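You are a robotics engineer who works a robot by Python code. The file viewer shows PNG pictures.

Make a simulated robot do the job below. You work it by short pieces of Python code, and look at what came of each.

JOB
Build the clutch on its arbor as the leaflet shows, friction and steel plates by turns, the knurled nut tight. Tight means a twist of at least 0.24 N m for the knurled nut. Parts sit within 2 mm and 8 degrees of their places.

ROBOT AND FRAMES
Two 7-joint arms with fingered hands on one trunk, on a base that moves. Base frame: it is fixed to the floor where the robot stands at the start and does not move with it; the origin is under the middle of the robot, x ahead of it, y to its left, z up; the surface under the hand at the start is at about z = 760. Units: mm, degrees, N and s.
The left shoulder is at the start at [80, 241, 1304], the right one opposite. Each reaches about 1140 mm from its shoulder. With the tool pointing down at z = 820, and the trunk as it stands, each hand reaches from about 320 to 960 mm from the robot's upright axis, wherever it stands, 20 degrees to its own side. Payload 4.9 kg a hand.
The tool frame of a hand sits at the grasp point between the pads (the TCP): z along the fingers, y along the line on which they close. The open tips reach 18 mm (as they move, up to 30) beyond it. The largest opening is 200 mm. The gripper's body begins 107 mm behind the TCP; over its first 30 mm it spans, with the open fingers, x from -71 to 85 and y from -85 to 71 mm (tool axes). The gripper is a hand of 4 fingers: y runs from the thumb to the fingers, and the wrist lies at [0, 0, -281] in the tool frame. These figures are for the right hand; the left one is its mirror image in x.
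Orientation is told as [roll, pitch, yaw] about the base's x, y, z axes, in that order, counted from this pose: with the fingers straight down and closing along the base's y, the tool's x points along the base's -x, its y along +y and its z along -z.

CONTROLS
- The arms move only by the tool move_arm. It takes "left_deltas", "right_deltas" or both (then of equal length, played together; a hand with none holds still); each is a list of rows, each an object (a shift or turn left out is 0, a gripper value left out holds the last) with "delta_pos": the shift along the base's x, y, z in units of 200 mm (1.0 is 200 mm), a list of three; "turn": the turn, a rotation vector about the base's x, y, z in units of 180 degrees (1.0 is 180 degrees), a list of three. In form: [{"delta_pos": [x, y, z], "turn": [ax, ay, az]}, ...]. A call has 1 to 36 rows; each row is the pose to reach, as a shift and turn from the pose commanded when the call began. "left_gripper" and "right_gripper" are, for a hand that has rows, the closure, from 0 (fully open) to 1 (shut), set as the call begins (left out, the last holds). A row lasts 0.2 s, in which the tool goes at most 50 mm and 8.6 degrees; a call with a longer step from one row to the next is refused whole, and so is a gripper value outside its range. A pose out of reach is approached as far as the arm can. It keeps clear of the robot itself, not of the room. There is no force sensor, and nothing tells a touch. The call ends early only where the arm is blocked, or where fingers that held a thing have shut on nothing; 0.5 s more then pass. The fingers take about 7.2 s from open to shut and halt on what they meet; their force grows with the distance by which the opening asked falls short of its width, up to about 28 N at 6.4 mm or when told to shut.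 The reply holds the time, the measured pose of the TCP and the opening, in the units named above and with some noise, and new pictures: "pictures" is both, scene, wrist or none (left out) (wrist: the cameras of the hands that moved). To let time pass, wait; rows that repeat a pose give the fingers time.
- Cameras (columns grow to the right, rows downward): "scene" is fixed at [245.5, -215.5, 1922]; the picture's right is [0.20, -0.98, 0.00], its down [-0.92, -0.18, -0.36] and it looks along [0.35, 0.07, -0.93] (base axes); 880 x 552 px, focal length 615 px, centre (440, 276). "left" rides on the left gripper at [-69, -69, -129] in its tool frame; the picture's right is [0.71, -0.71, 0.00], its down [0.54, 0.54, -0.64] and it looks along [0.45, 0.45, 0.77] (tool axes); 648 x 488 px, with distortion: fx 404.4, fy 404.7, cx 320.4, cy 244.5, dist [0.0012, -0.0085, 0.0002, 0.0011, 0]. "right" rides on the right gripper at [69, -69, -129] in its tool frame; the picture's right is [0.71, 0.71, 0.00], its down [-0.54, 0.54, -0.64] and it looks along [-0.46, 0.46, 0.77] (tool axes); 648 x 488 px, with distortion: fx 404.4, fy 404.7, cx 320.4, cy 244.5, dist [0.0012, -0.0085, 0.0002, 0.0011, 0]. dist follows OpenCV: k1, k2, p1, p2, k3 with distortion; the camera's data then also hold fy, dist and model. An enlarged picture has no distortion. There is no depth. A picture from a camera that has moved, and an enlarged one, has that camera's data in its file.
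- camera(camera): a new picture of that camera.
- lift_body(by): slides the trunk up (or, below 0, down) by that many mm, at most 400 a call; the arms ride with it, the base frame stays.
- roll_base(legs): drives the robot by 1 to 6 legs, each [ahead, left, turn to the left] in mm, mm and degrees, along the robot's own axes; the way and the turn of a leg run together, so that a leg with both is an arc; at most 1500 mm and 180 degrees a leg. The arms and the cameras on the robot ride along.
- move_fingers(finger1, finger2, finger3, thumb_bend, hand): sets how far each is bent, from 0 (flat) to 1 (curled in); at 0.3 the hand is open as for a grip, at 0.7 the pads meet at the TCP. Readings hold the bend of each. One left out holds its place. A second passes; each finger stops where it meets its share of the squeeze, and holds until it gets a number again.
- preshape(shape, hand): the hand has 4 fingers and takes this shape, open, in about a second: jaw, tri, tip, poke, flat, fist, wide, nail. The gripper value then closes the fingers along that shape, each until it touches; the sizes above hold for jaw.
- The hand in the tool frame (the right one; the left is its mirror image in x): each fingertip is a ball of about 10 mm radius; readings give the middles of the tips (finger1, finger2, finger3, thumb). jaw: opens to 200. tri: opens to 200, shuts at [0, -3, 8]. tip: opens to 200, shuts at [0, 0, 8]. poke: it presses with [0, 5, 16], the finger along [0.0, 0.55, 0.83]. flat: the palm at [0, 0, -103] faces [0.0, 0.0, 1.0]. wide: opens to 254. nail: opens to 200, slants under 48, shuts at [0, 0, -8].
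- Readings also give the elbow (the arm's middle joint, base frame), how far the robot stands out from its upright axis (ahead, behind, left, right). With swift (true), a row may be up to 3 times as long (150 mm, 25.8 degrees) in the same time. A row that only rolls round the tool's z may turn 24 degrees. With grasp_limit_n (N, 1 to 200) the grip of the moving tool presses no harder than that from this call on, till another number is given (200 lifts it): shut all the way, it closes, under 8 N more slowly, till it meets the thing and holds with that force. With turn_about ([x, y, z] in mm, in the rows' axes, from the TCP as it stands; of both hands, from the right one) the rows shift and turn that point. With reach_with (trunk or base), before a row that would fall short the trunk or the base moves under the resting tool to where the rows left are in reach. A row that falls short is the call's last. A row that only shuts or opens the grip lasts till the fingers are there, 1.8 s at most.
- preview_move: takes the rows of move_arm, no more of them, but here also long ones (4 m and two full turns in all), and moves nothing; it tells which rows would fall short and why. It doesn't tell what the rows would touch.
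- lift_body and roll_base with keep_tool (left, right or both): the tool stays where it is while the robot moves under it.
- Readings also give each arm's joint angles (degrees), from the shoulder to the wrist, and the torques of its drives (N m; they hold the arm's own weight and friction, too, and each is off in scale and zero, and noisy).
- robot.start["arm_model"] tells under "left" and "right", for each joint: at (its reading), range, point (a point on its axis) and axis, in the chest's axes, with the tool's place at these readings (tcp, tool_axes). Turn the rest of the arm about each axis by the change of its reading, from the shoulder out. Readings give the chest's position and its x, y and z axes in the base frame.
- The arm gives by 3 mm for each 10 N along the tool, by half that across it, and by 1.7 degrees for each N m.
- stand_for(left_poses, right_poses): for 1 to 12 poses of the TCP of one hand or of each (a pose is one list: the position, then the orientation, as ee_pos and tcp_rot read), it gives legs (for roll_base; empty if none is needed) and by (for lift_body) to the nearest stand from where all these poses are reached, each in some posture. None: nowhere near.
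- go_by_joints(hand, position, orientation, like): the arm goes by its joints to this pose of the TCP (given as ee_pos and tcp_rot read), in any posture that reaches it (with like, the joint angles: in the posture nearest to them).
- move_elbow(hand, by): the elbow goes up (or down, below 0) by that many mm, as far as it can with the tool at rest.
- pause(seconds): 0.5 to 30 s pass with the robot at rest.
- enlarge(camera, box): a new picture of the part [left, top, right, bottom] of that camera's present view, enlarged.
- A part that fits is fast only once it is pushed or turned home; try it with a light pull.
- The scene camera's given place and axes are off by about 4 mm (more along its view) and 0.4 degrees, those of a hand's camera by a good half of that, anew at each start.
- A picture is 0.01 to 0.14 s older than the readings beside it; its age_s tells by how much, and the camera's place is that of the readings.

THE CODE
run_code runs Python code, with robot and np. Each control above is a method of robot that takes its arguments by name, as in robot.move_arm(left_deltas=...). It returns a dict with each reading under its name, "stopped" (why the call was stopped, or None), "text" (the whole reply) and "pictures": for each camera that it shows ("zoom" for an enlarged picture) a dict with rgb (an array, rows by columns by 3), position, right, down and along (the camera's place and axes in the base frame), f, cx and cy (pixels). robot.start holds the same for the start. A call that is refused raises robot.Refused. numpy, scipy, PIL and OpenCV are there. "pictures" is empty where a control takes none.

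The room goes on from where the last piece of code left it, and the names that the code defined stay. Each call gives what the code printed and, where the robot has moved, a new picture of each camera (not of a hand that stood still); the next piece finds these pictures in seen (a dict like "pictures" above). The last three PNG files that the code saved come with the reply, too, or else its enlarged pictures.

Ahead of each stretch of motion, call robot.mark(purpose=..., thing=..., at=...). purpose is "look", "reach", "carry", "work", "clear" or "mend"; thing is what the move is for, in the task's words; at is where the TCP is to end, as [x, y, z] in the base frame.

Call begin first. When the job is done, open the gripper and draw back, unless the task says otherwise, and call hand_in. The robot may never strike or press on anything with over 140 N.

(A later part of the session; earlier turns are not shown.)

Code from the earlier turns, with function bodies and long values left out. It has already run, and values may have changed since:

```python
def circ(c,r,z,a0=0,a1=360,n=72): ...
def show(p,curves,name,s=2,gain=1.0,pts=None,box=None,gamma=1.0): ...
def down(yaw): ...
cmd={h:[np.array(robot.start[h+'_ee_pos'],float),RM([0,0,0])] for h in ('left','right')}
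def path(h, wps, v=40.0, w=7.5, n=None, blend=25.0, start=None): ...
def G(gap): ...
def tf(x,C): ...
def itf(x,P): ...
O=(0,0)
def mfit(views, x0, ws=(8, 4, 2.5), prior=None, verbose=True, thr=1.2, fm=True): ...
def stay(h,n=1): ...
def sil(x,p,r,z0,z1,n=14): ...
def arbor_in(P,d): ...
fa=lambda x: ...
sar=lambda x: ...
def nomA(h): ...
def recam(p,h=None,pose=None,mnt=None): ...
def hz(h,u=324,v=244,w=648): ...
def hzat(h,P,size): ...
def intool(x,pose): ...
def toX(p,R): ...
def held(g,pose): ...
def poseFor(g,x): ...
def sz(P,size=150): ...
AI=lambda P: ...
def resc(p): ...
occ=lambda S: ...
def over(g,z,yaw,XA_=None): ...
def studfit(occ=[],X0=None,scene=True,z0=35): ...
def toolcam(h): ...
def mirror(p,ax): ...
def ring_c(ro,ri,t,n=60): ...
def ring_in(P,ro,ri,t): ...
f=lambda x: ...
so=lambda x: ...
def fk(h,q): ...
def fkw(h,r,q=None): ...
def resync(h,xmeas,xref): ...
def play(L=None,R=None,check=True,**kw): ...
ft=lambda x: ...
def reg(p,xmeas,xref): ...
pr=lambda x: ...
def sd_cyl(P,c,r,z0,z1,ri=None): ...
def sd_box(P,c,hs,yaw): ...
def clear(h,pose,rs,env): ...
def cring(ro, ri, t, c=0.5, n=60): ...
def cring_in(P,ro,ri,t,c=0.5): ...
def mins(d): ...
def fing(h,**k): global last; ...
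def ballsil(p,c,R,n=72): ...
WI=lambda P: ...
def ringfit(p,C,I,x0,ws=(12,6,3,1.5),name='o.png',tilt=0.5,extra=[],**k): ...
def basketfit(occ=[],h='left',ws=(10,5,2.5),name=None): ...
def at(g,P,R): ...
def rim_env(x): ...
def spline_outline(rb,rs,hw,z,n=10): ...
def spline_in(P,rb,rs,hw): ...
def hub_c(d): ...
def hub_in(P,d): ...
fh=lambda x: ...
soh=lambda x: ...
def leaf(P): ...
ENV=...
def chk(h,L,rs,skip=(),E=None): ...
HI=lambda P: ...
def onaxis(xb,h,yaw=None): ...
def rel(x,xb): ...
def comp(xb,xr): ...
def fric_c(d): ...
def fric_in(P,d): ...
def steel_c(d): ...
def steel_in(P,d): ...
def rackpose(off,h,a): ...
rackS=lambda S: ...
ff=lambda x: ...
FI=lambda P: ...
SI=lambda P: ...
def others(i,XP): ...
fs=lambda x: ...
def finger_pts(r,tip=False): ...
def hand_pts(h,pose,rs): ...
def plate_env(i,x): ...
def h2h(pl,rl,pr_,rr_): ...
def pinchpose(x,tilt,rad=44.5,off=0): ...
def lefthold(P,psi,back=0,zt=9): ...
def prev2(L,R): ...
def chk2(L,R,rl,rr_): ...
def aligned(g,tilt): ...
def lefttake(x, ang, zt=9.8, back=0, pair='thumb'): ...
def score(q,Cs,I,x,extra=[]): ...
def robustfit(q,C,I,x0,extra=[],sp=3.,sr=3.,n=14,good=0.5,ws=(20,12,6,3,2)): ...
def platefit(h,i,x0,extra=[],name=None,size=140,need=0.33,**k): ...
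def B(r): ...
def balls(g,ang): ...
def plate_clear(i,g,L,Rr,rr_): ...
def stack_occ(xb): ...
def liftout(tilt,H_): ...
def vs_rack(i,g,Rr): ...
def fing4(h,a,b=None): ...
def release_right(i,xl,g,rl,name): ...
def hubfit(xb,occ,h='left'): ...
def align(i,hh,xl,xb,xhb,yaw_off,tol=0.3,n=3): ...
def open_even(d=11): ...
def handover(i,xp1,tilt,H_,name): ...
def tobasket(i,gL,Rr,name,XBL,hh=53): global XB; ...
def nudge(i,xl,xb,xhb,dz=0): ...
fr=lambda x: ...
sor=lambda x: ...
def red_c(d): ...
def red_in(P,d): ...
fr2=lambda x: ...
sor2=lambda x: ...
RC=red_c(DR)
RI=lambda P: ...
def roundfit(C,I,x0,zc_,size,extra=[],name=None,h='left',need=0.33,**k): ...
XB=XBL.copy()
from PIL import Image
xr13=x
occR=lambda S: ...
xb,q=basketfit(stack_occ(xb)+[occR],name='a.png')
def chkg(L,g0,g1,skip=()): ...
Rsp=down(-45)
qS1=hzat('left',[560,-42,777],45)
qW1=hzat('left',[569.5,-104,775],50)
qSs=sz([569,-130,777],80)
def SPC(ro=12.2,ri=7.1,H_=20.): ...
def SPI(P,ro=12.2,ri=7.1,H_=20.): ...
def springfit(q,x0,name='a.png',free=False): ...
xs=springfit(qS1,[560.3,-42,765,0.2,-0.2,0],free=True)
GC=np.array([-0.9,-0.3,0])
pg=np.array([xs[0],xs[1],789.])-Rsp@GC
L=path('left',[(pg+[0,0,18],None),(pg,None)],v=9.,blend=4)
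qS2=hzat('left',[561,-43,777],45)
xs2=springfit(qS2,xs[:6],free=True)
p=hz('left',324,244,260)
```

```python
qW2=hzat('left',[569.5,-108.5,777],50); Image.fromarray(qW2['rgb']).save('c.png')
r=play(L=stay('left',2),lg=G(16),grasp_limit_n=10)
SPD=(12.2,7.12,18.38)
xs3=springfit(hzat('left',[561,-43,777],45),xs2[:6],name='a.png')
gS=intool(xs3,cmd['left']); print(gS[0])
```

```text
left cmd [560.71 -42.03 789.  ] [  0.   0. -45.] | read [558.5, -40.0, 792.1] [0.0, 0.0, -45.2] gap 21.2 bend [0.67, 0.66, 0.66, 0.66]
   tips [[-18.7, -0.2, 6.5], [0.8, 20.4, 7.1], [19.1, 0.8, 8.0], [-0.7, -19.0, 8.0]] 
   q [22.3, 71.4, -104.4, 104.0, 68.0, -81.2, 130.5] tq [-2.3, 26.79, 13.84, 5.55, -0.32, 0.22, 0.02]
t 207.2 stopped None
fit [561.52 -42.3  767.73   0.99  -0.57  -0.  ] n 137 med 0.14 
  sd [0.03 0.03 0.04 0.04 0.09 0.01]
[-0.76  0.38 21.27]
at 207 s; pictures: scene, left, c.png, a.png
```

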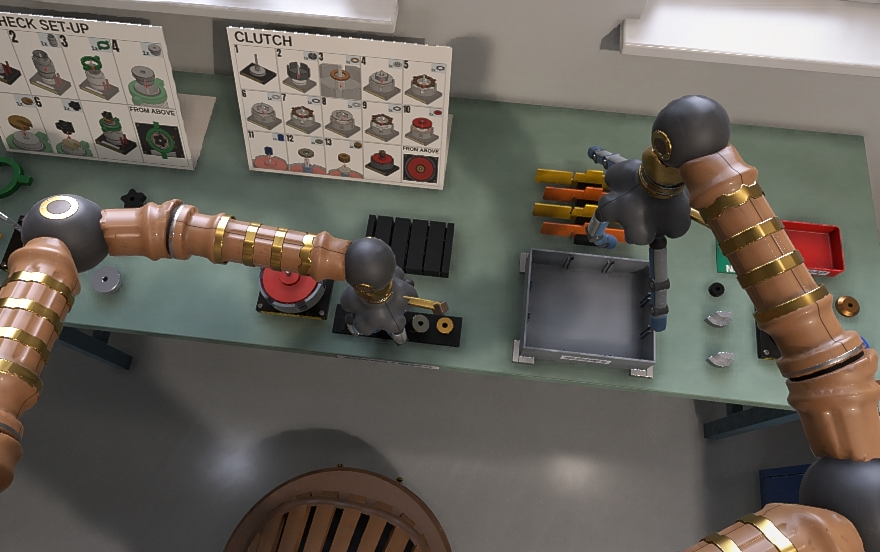

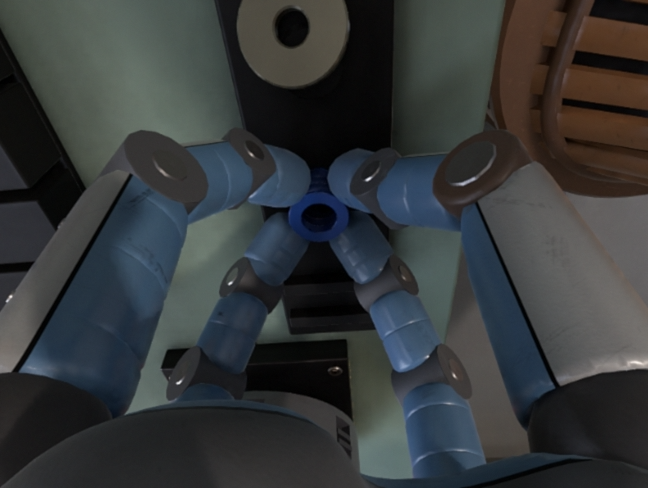

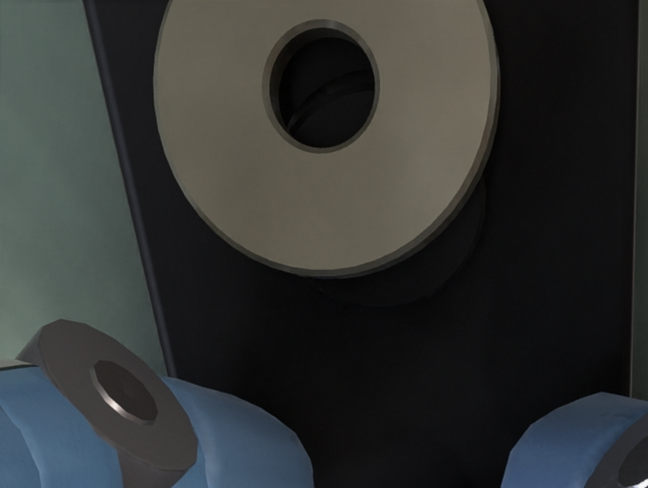

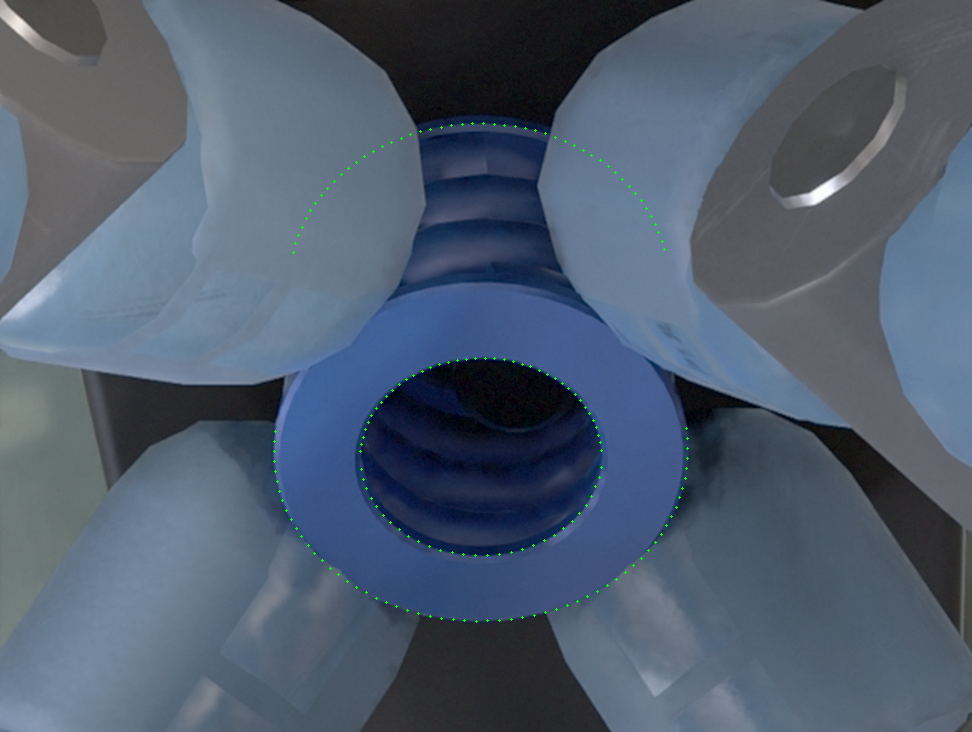

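```python
pa=cmd['left'][0].copy()
top=onaxis(np.array([597.0,149.2,787.1,0.2,-0.28,35.2]),96.5)[:3]
pt,Rt=at(gS,top,Rsp)
print(pt)
robot.mark(purpose='carry',thing='spring',at=[float(pt[0]),float(pt[1]),858.5])
L=[(pa+[0,0,d],Rsp) for d in (3,9,18)]
L+=path('left',[(pa+[0,0,75],None),(np.array([582,70,922.]),None),(pt+[0,0,17],None),(pt,None)],v=28,blend=14,start=L[-1])
chkg(L,24,24,skip=('spring',))
print(np.array([q[0] for q in L])[-6:])
r=play(L=L)
xs4=springfit(hzat('left',tf(held(gS,cmd['left']),np.array([0,0,10.])),45),held(gS,cmd['left']),name='a.png')
gS=intool(xs4,cmd['left']); print(gS[0])
xb,q=basketfit(stack_occ(xb)+[occR],name='b.png')
print(rel(xs4,xb), xs4[:3]-onaxis(xb,xs4[2]-xb[2])[:3])
q=hzat('right',[597,149,880],80); Image.fromarray(q['rgb']).save('c.png')
```

```text
[595.72 149.13 904.87]
clear {'basket': 58.5, 'stud': 12.6, 'table': 13.4, 'red': 48.4, 'rack': 54.7, 'tray': 6.5, 'washer': 16.1, 'nut': 56.2}
[[579.36  56.12 914.82]
 [583.74  80.08 921.73]
 [588.18 105.65 921.94]
 [592.62 131.28 921.9 ]
 [595.69 148.96 913.8 ]
 [595.72 149.13 904.87]]
left cmd [595.72 149.13 904.87] [  0.   0. -45.] | read [593.9, 150.6, 907.3] [0.0, 0.0, -45.2] gap 20.7 bend [0.67, 0.66, 0.66, 0.66]
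   tips [[-18.7, -0.2, 6.5], [-0.3, 20.2, 8.3], [19.1, 0.8, 8.0], [-0.7, -19.0, 8.0]] 
   q [45.8, 80.8, -98.8, 115.8, 77.6, -86.1, 116.0] tq [-2.37, 26.5, 13.86, 4.41, -0.17, -0.04, 0.06]
t 210.7 stopped None
fit [596.43 147.31 884.81  -0.7    1.22  -0.  ] n 138 med 0.36 
  sd [0.05 0.07 0.1  0.09 0.14 0.03]
[-1.79 -0.79 20.06]
fit [597.41 150.01 786.83   0.2   -0.18  35.26] n 91 med 0.16 
  sd [0.04 0.07 0.07 0.08 0.08 0.03]
[ -1.92  -1.54  98.     0.07   1.66 -35.26] [-0.68 -2.37  0.  ]
at 211 s; pictures: scene, left, a.png, b.png, c.png
```

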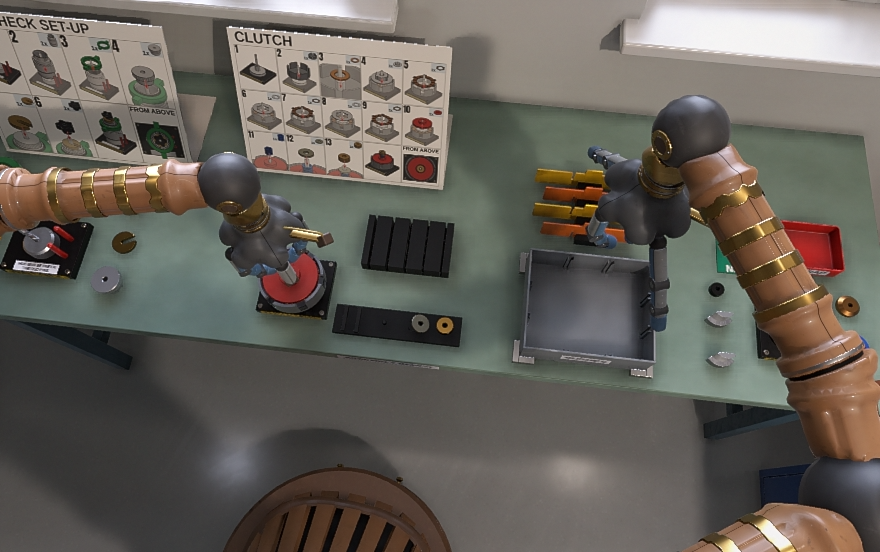

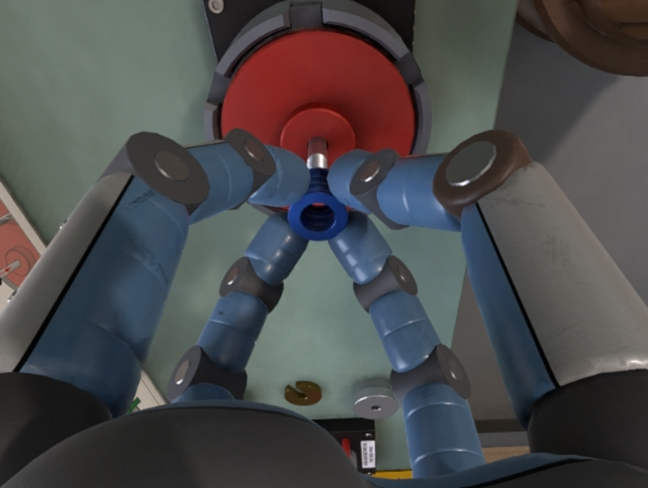

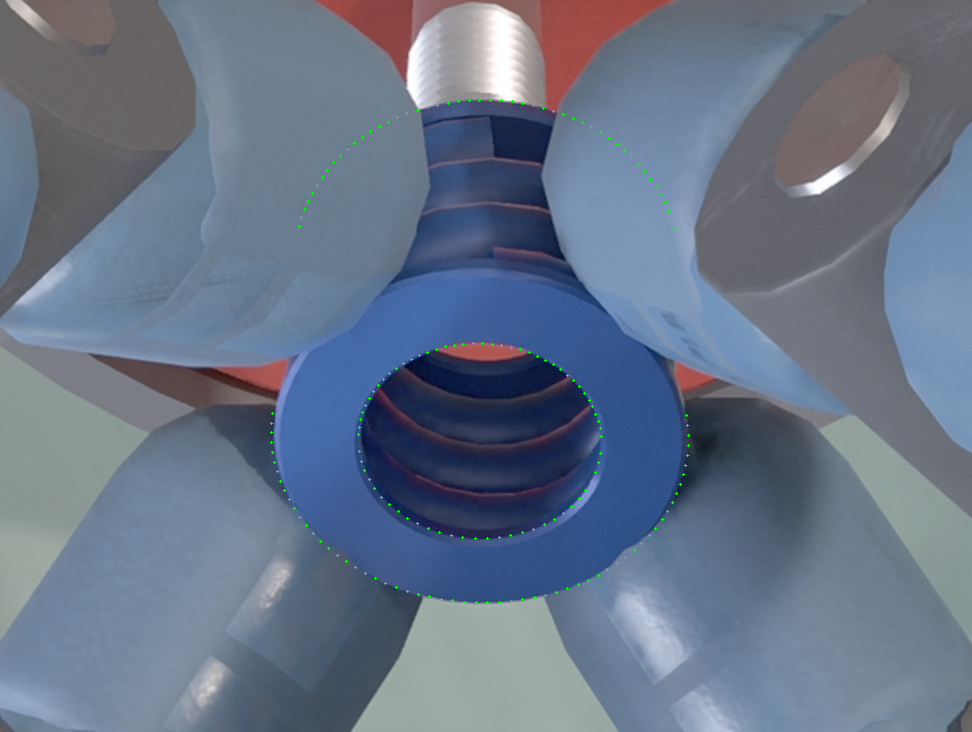

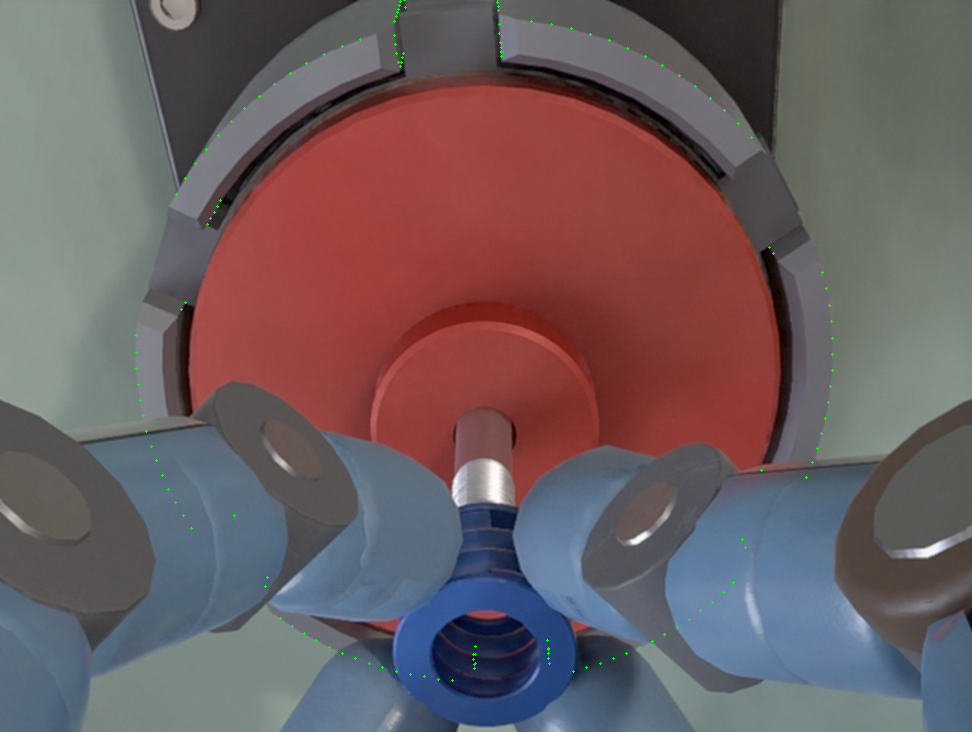

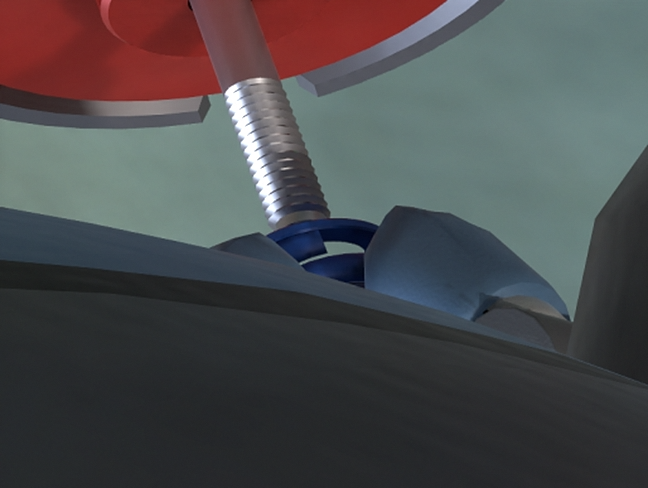

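```python
gS3=intool(xs3,[pa,Rsp]); xh=held(gS3,cmd['left'])
q=hzat('left',tf(xh,np.array([0,0,10.])),45)
show(q,[tf(xh,c) for c in (circ(O,12.2,18.38),circ(O,7.12,18.38),circ(O,12.2,0),circ(O,12.2,-1.4))]+[tf(xb,circ(O,5,68))],'a.png',gamma=.6,s=1.5)
print(xh, xh[:3]-onaxis(xb,xh[2]-xb[2])[:3], tf(xh,np.array([0,0,18.38]))-onaxis(xb,xh[2]+18.38-xb[2])[:3])
x=roundfit(RC,RI,xr13,10,150,name='b.png',extra=[lambda S:cring_in(itf(xh,S),12.5,0,20)],need=.2); print(rel(x,xb))
```

```text
[596.53 148.86 883.6    0.99  -0.57  -0.  ] [-0.58 -0.82  0.  ] [-0.71 -1.07 -0.  ]
round [597.3  150.2  815.95   0.15  -0.22   8.  ] score 0.52 tries 16
[  0.15   0.25  29.12  -0.06  -0.01 -27.26]
at 211 s; pictures: a.png, b.png
```

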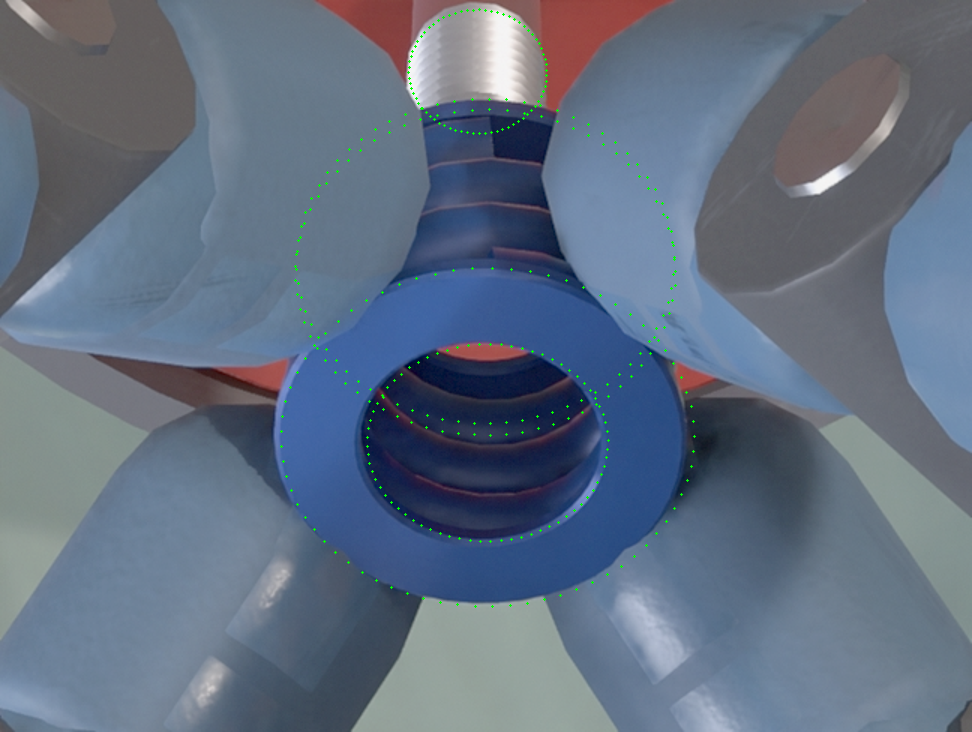

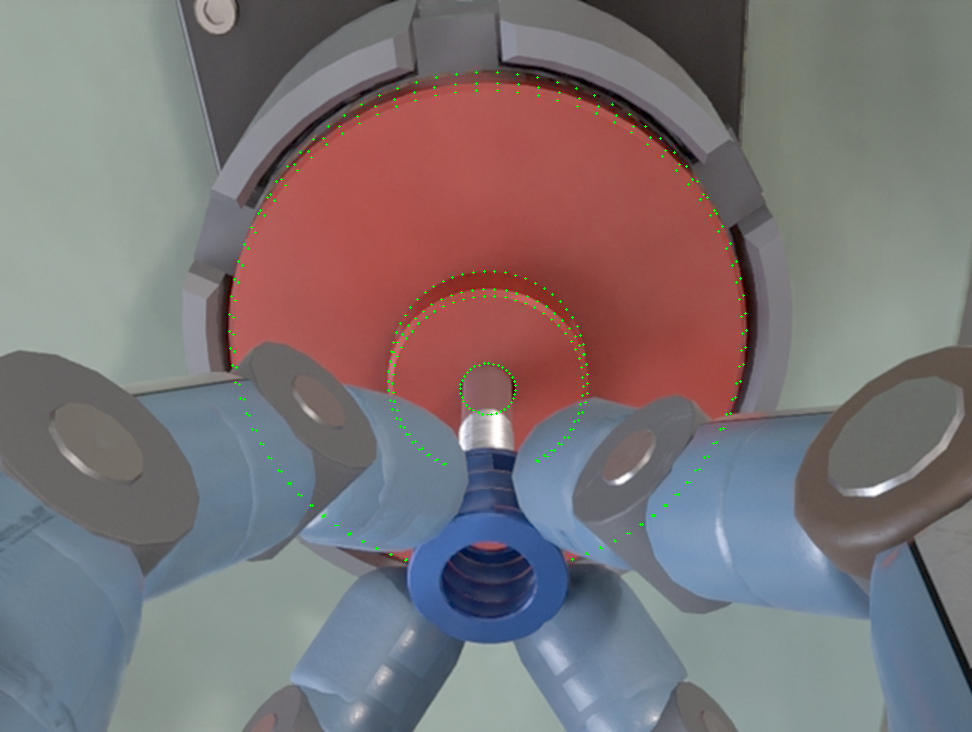

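```python
gS=gS3
pa=cmd['left'][0]+[0.45,1.0,0]
L=[(pa+[0,0,-d],Rsp) for d in (1.5,4,7,11,17,24,31,37,41,43)]
chkg(L,24,24,skip=('spring',))
r=play(L=L)
xh=held(gS,cmd['left'])
q=hzat('left',tf(xh,np.array([0,0,12.])),60)
x=roundfit(RC,RI,xr13,10,150,name='b.png',extra=[lambda S:cring_in(itf(xh,S),12.5,0,20)],need=.2); xr14=x
show(q,[tf(xh,c) for c in (circ(O,12.2,18.38),circ(O,7.12,18.38),circ(O,12.2,-1.4))]+[tf(xr14,circ(O,4,61))],'a.png',gamma=.6,s=1.5)
print(xh[:3]-xr14[:3])
q=hzat('right',[597,149,850],80); Image.fromarray(q['rgb']).save('c.png')
```

```text
clear {'basket': 15.5, 'stud': 5.6, 'red': 5.5}
left cmd [596.17 150.13 861.87] [  0.   0. -45.] | read [593.8, 151.6, 863.8] [0.1, 0.0, -45.2] gap 21.4 bend [0.67, 0.66, 0.67, 0.66]
   tips [[-18.7, -0.2, 6.5], [-0.1, 19.3, 7.1], [18.3, -0.4, 7.0], [-0.7, -19.0, 8.0]] 
   q [45.8, 78.1, -102.3, 113.8, 73.8, -83.7, 115.0] tq [-1.88, 25.73, 13.38, 5.14, -0.22, 0.14, 0.04]
t 213.2 stopped None
round [596.95 149.4  816.68   1.32  -0.33   8.  ] score 0.41 tries 16
[ 0.03  0.46 23.91]
at 213 s; pictures: scene, left, b.png, a.png, c.png
```

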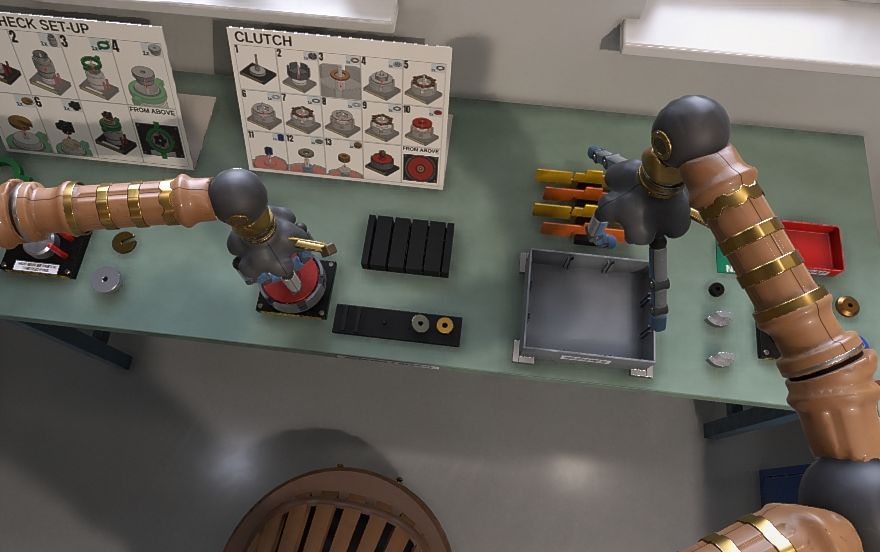

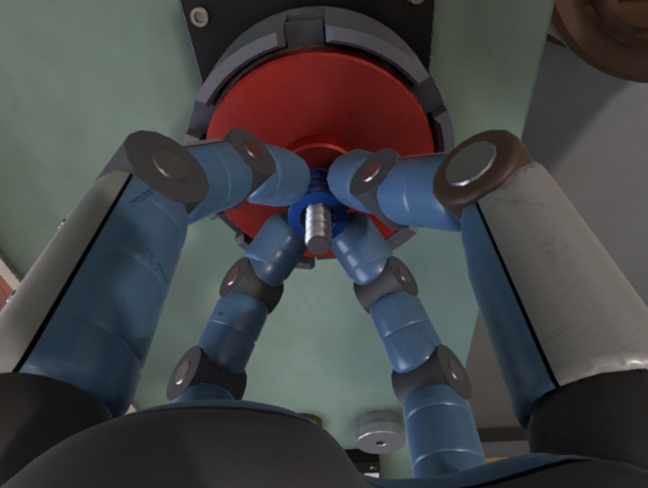

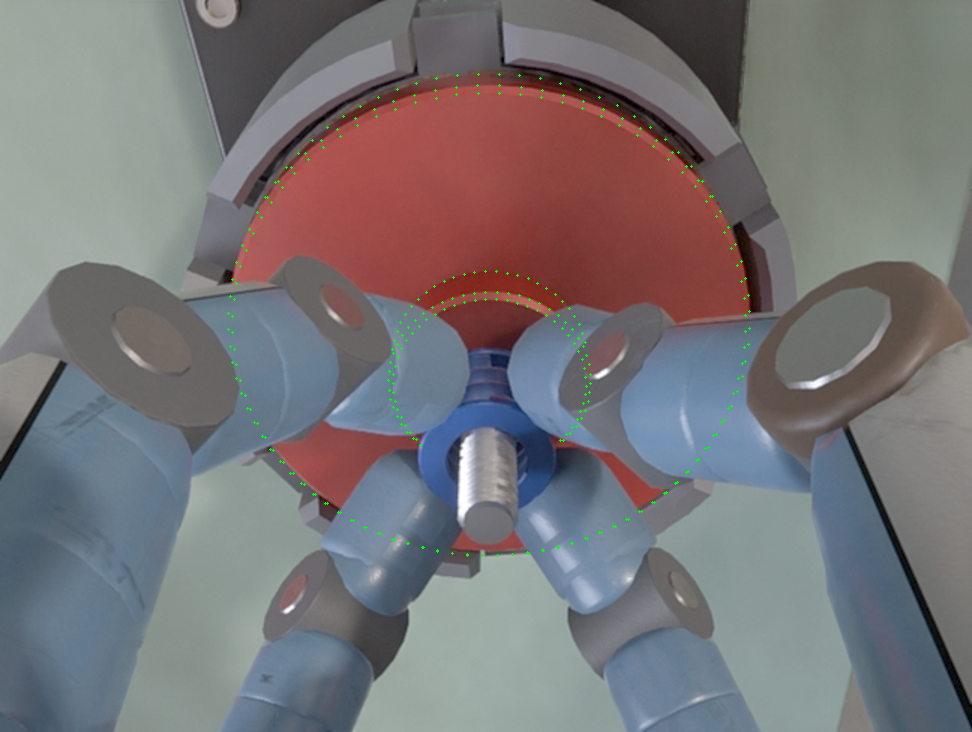

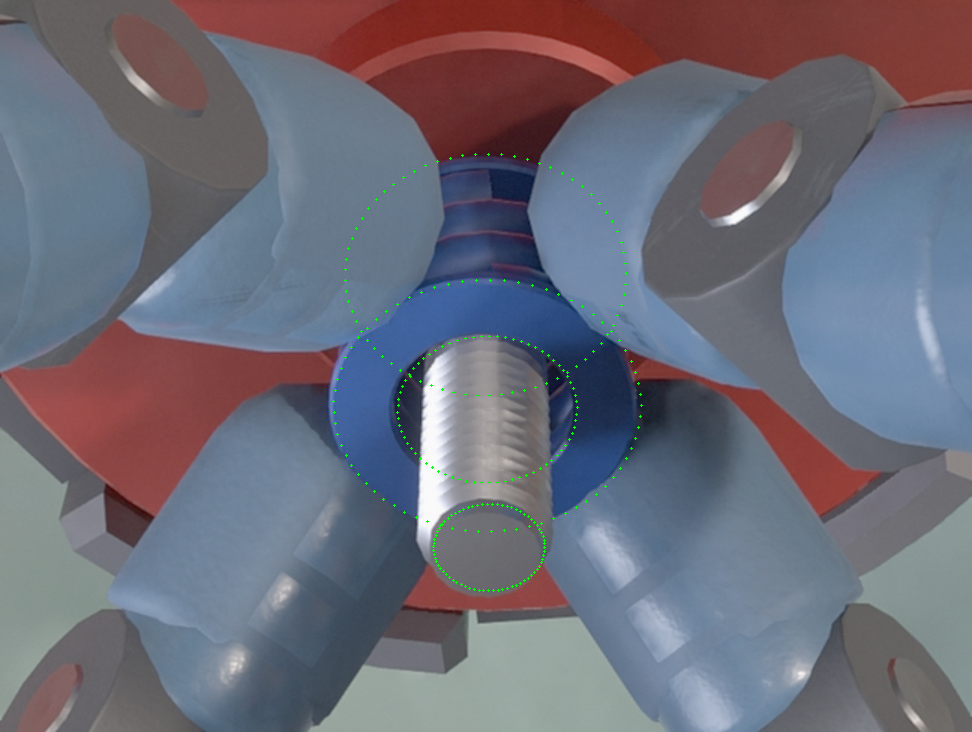

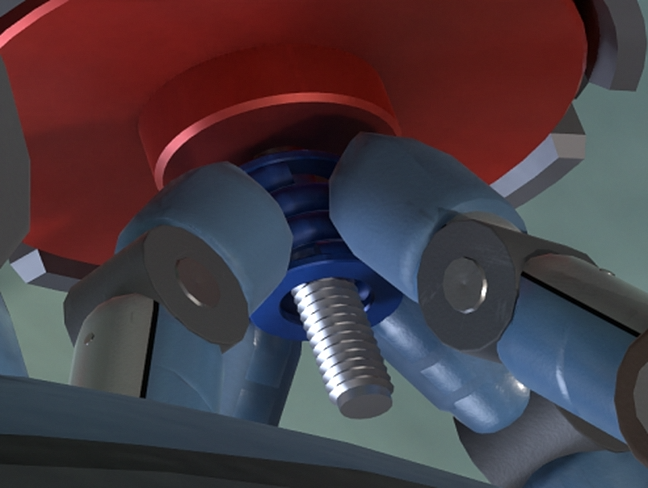

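```python
x=roundfit(RC,RI,np.r_[xr13[:3],0.2,-0.25,8],10,150,extra=[lambda S:cring_in(itf(xh,S),12.5,0,20)],need=.2,tilt=50)
qq=hzat('left',[597,149.5,825],150)
x=ringfit(qq,RC,RI,np.array([597,149.5,816,0.2,-0.25,8]),ws=(8,4,2),name=None,tilt=200,extra=[lambda S:cring_in(itf(xh,S),12.5,0,20)])
print('spring - axis',xh[:3]-tf(x,np.array([0,0,19.])))
d=xh[:3]-tf(x,np.array([0,0,19.]))
assert abs(d[0])<1.2 and abs(d[1])<1.6 and 4<d[2]<7
pa=cmd['left'][0].copy(); pb=pa-np.array([d[0]*0.7+0.1,d[1]*0.7,d[2]-1.4-0.2])
r=play(L=[(pa+(pb-pa)*t,Rsp) for t in (.55,.9,1)])
robot.mark(purpose='clear',thing='spring',at=[float(pb[0]),float(pb[1]),905.])
r=play(L=stay('left',1),lg=G(46))
xs5=springfit(hzat('left',[597,149.5,845],45),held(gS,cmd['left']),name='a.png')
q=hzat('right',[597,149,850],80); Image.fromarray(q['rgb']).save('c.png')
```

```text
round [596.94 149.23 815.93   0.2   -0.25   8.  ] score 0.47 tries 16
fit [596.9  149.24 815.96   0.2   -0.25   8.  ] n 184 med 0.22 
  sd [0.02 0.02 0.06 0.   0.   0.02]
spring - axis [0.16 0.69 5.64]
left cmd [595.96 149.65 857.83] [  0.   0. -45.] | read [594.1, 152.6, 859.5] [0.1, 0.0, -45.2] gap 21.4 bend [0.67, 0.66, 0.67, 0.66]
   tips [[-18.7, -0.2, 6.5], [-0.1, 19.3, 7.1], [18.3, -0.4, 7.0], [-0.7, -19.0, 8.0]] 
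   q [45.7, 77.8, -102.6, 113.7, 73.4, -83.6, 115.1] tq [-2.17, 25.52, 13.55, 5.02, -0.14, 0.14, 0.07]
t 213.9 stopped None
left cmd [595.96 149.65 857.83] [  0.   0. -45.] | read [593.8, 152.7, 859.1] [0.1, 0.0, -45.2] gap 46.1 bend [0.61, 0.61, 0.61, 0.61]
   tips [[-33.3, 0.8, 8.8], [0.2, 32.7, 7.8], [32.2, 0.2, 7.9], [-0.2, -33.0, 7.5]] 
   q [45.7, 77.8, -102.6, 113.7, 73.4, -83.5, 115.1] tq [-2.37, 25.63, 13.02, 5.16, -0.03, 0.09, 0.07]
t 215.2 stopped None
fit [597.11 149.29 836.88   0.23  -0.12  -0.  ] n 170 med 0.18 
  sd [0.01 0.02 0.04 0.04 0.04 0.01]
at 215 s; pictures: scene, left, a.png, c.png
```

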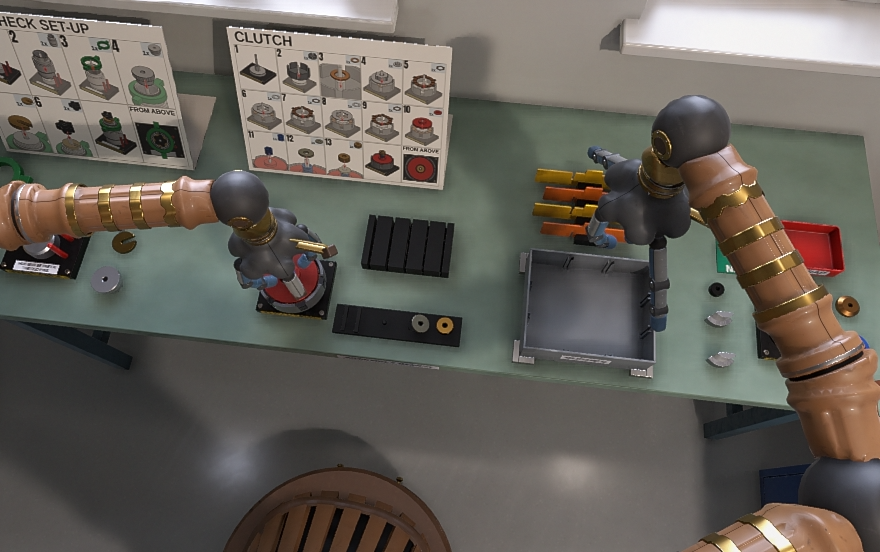

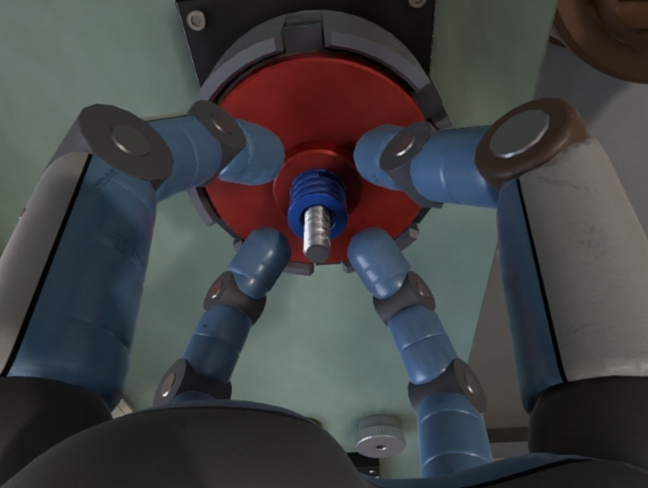

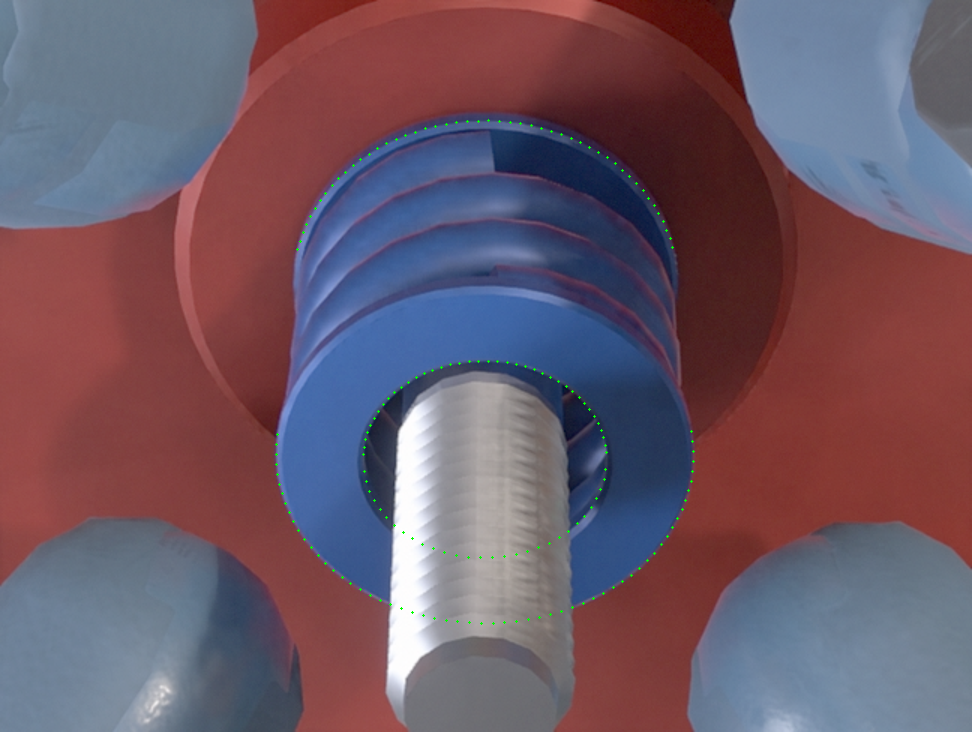

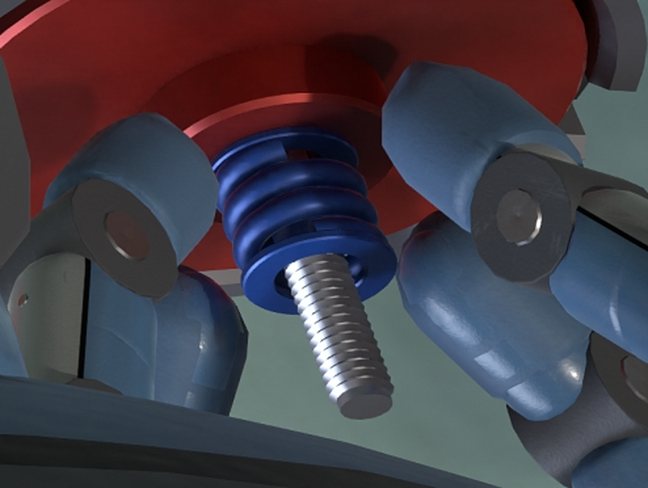

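```python
def redfit(x0=None,extra=[],name=None):
    qq=hzat('left',[597,149.5,825],150)
    return ringfit(qq,RC,RI,np.array([597,149.5,816,0.2,-0.25,8]) if x0 is None else x0,ws=(8,4,2),name=name,tilt=200,extra=[lambda S:cring_in(S-np.array([597,149.3,835]),12.5,0,20)]+extra)
x=redfit(); print('spring rel',rel(xs5,x))
ENV['spring']=lambda P:sd_cyl(P,XB,12.5,835,856)
Rw=down(-40)
L=path('left',[(np.array([596,149.6,915.]),None),(np.array([584,50,918.]),None),(np.array([569,-108.5,870.]),Rw),(np.array([569,-108.5,812.]),None)],v=32,blend=14)
c=chkg(L,46,46); assert c>3
robot.mark(purpose='reach',thing='washer',at=[569.,-108.5,786.])
r=play(L=L)
qW3=hzat('left',[569.5,-108.5,775],55); Image.fromarray(qW3['rgb']).save('a.png')
qN3=hzat('left',[574,-156.5,778],50); Image.fromarray(qN3['rgb']).save('b.png')
```

```text
fit [597.25 149.44 816.12   0.2   -0.25   8.  ] n 219 med 0.27 
  sd [0.02 0.03 0.07 0.   0.   0.02]
spring rel [-0.07 -0.08 20.76  0.04  0.12 -8.  ]
clear {'basket': 26.3, 'stud': 16.8, 'table': 33.4, 'red': 19.3, 'rack': 54.8, 'tray': 26.5, 'spring': 10.6, 'washer': 17.6, 'nut': 15.6}
left cmd [ 569.  -108.5  812. ] [  0.   0. -40.] | read [567.4, -106.3, 813.5] [0.1, 0.1, -39.8] gap 46.5 bend [0.61, 0.61, 0.61, 0.61]
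   tips [[-33.3, 0.8, 8.8], [0.2, 32.7, 7.8], [32.2, 0.2, 7.9], [-0.2, -33.0, 7.5]] 
   q [13.6, 72.4, -100.0, 97.9, 70.8, -83.0, 137.3] tq [-2.27, 27.86, 13.51, 5.95, -0.13, 0.15, 0.03]
t 218.5 stopped None
at 218 s; pictures: scene, left, a.png, b.png
```

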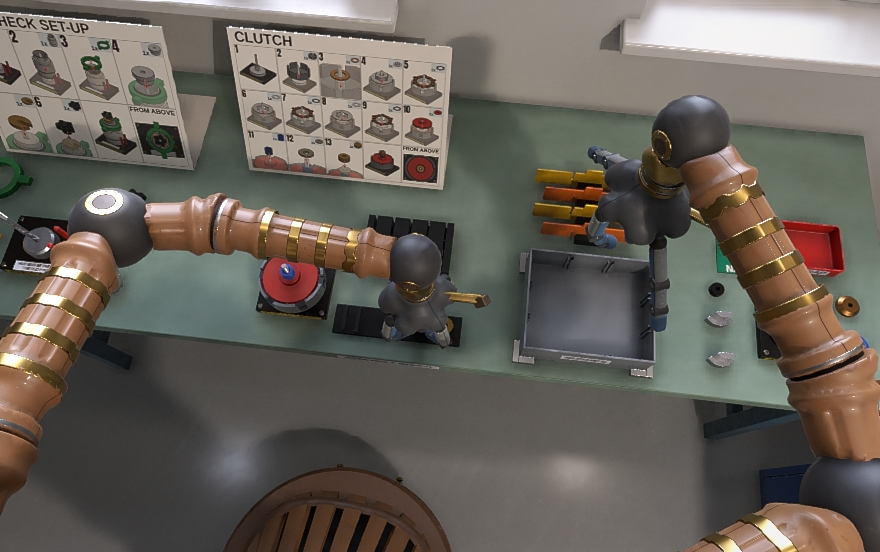

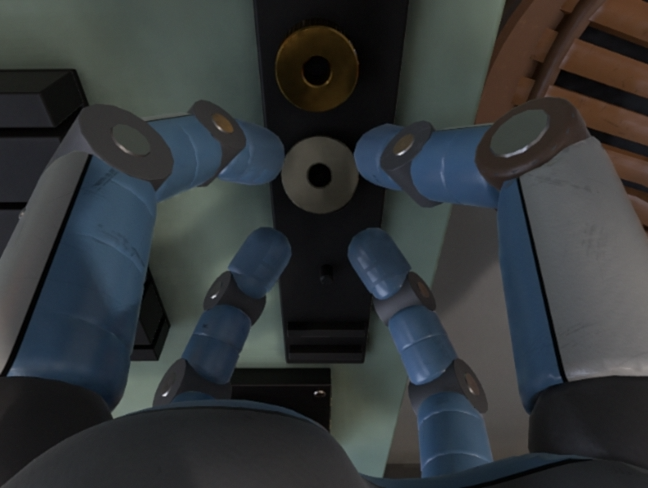

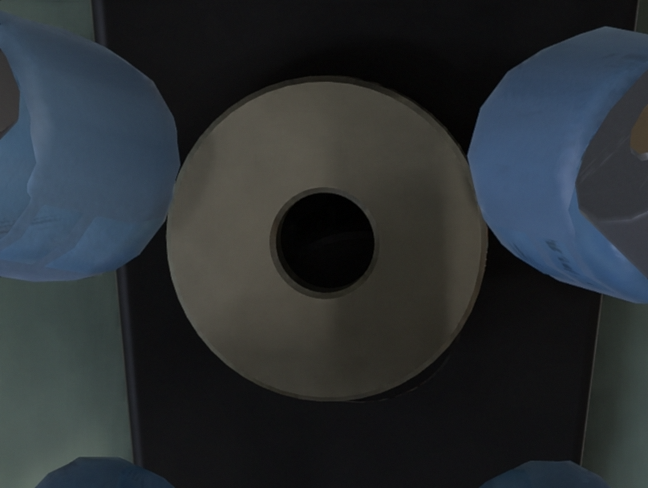

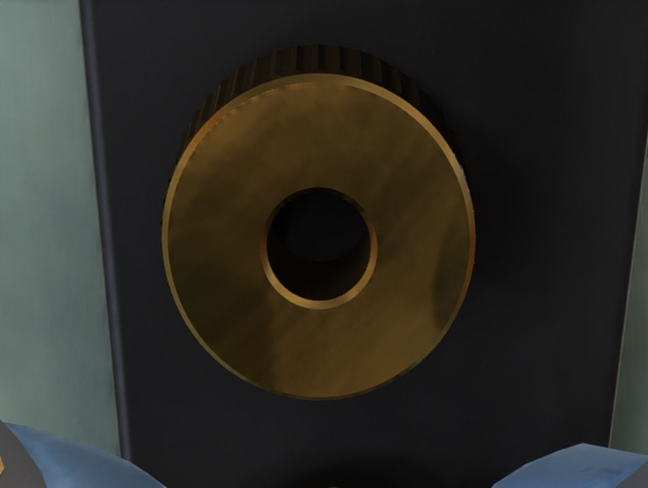

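```python
def arc(q,c,r,z,a0,a1,n=50):
    a=np.degrees(np.arctan2(q['position'][1]-c[1],q['position'][0]-c[0])); return circ(c,r,z,a+a0,a+a1,n)
def wf(q):
    return lambda x:[arc(q,x[:2],x[3],x[2],-180,175,70),arc(q,x[:2],x[4],x[2],-180,175,40),arc(q,x[:2],x[3]+x[5],x[2]-x[5],-120,120,50),arc(q,x[:2],x[4]-x[5],x[2]-x[5],-180,175,40)]
x0=[568.8,-108.5,777,17.1,5.9,0.6]
xw=mfit([(q,wf(q),lambda x:[]) for q in (qW1,qW2,qW3)],x0,ws=(14,8,4,2,1.5),prior=lambda x:[(x[5]-.6)*30])
show(qW3,wf(qW3)(xw)+[arc(qW3,xw[:2],xw[3]+xw[5],xw[2]-3.4,-80,80,20)],'a.png',gamma=.35,s=1.5)
show(qW2,wf(qW2)(xw),'b.png',gamma=.35,s=1.5)
show(qN3,[],'c.png',gamma=.4,s=1.5)
```

```text
fit [ 569.66 -109.98  778.36   17.92    5.51    0.  ] n 222 med 0.62 
  sd [0.02 0.05 0.14 0.03 0.02 0.03]
at 218 s; pictures: a.png, b.png, c.png
```

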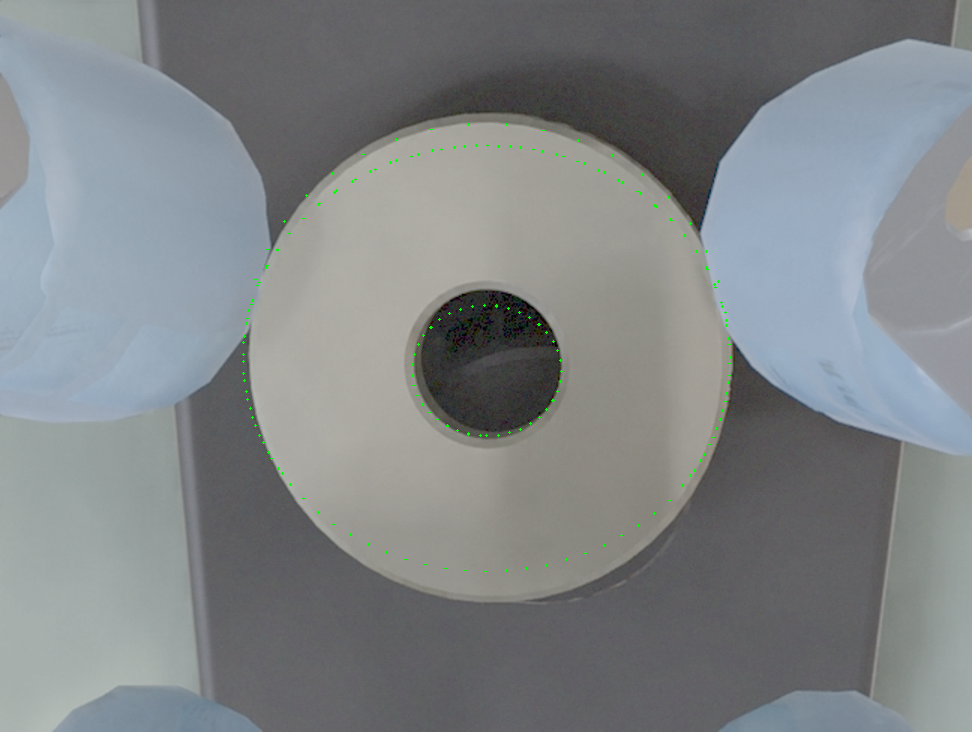

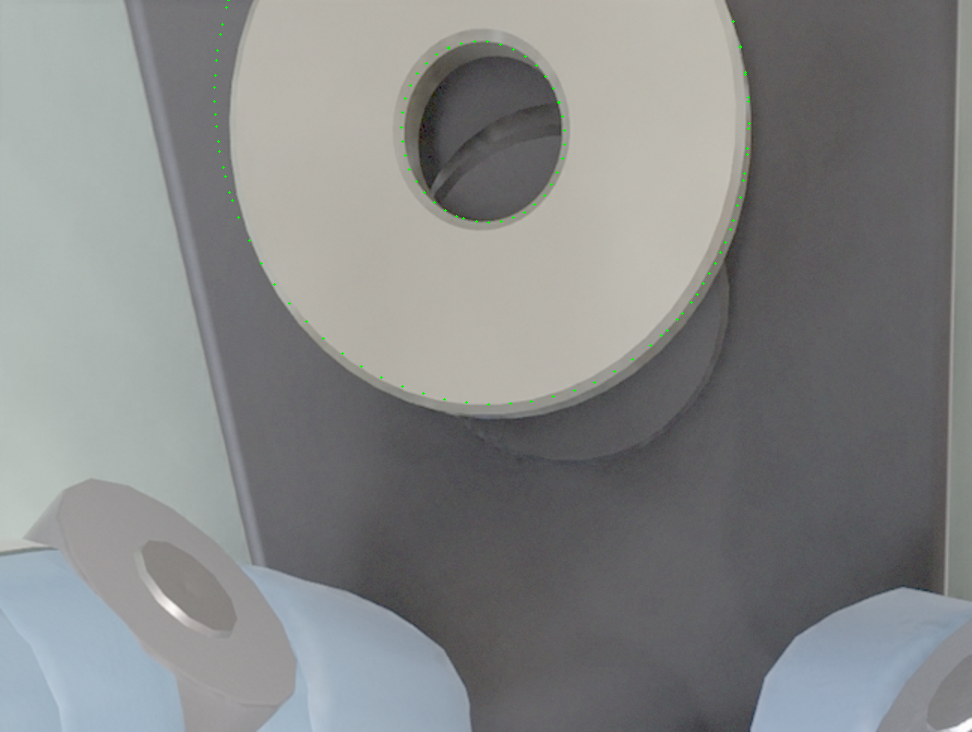

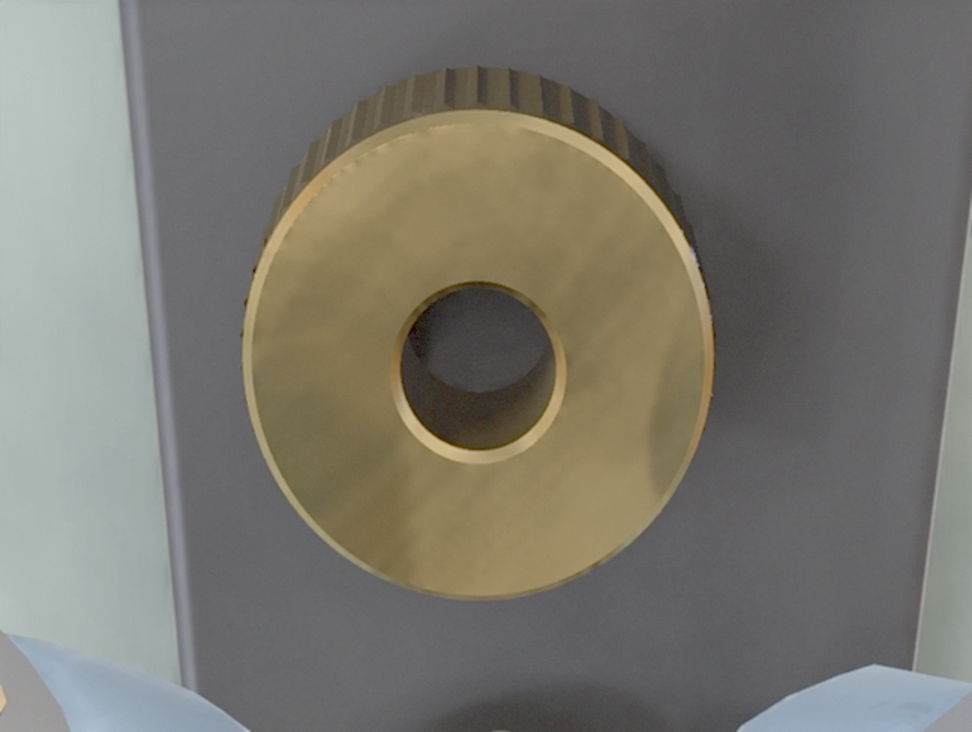

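```python
def wf2(x): return [tf(np.r_[x[:5],0],c) for c in (circ(O,x[5],0,0,355,72),circ(O,x[6],0,0,351,40))]
best=[]
for rx,ry in ((20,10),(25,15),(15,8),(30,15)):
    x=mfit([(q,wf2,lambda x:[]) for q in (qW1,qW2,qW3)],[569.5,-109,777,rx,ry,17.2,6.1],ws=(20,14,8,4,2,1.5))
    best.append(x)
xw=best[0]
show(qW3,wf2(xw),'a.png',gamma=.35,s=1.5)
show(qW2,wf2(xw),'b.png',gamma=.35,s=1.5)
a=Image.fromarray(robot.start['pictures']['scene']['rgb']).crop((330,295,470,355)).resize((980,420),Image.LANCZOS)
b=Image.fromarray(qSs['rgb']).resize((670,420))
im=Image.new('RGB',(980,840)); im.paste(a,(0,0)); im.paste(b,(0,420)); im.save('c.png')
```

```text
fit [ 569.61 -110.27  777.7    30.1     8.85   17.85    5.47] n 179 med 0.48 
  sd [0.02 0.05 0.1  0.47 0.52 0.02 0.02]
fit [ 569.61 -110.27  777.7    30.1     8.85   17.85    5.47] n 179 med 0.48 
  sd [0.02 0.05 0.1  0.47 0.52 0.02 0.02]
fit [ 569.61 -110.27  777.7    30.1     8.85   17.85    5.47] n 179 med 0.48 
  sd [0.02 0.05 0.1  0.47 0.52 0.02 0.02]
fit [ 569.62 -110.28  777.73   30.08    8.97   17.85    5.47] n 178 med 0.49 
  sd [0.02 0.05 0.11 0.48 0.53 0.02 0.02]
at 218 s; pictures: a.png, b.png, c.png
```

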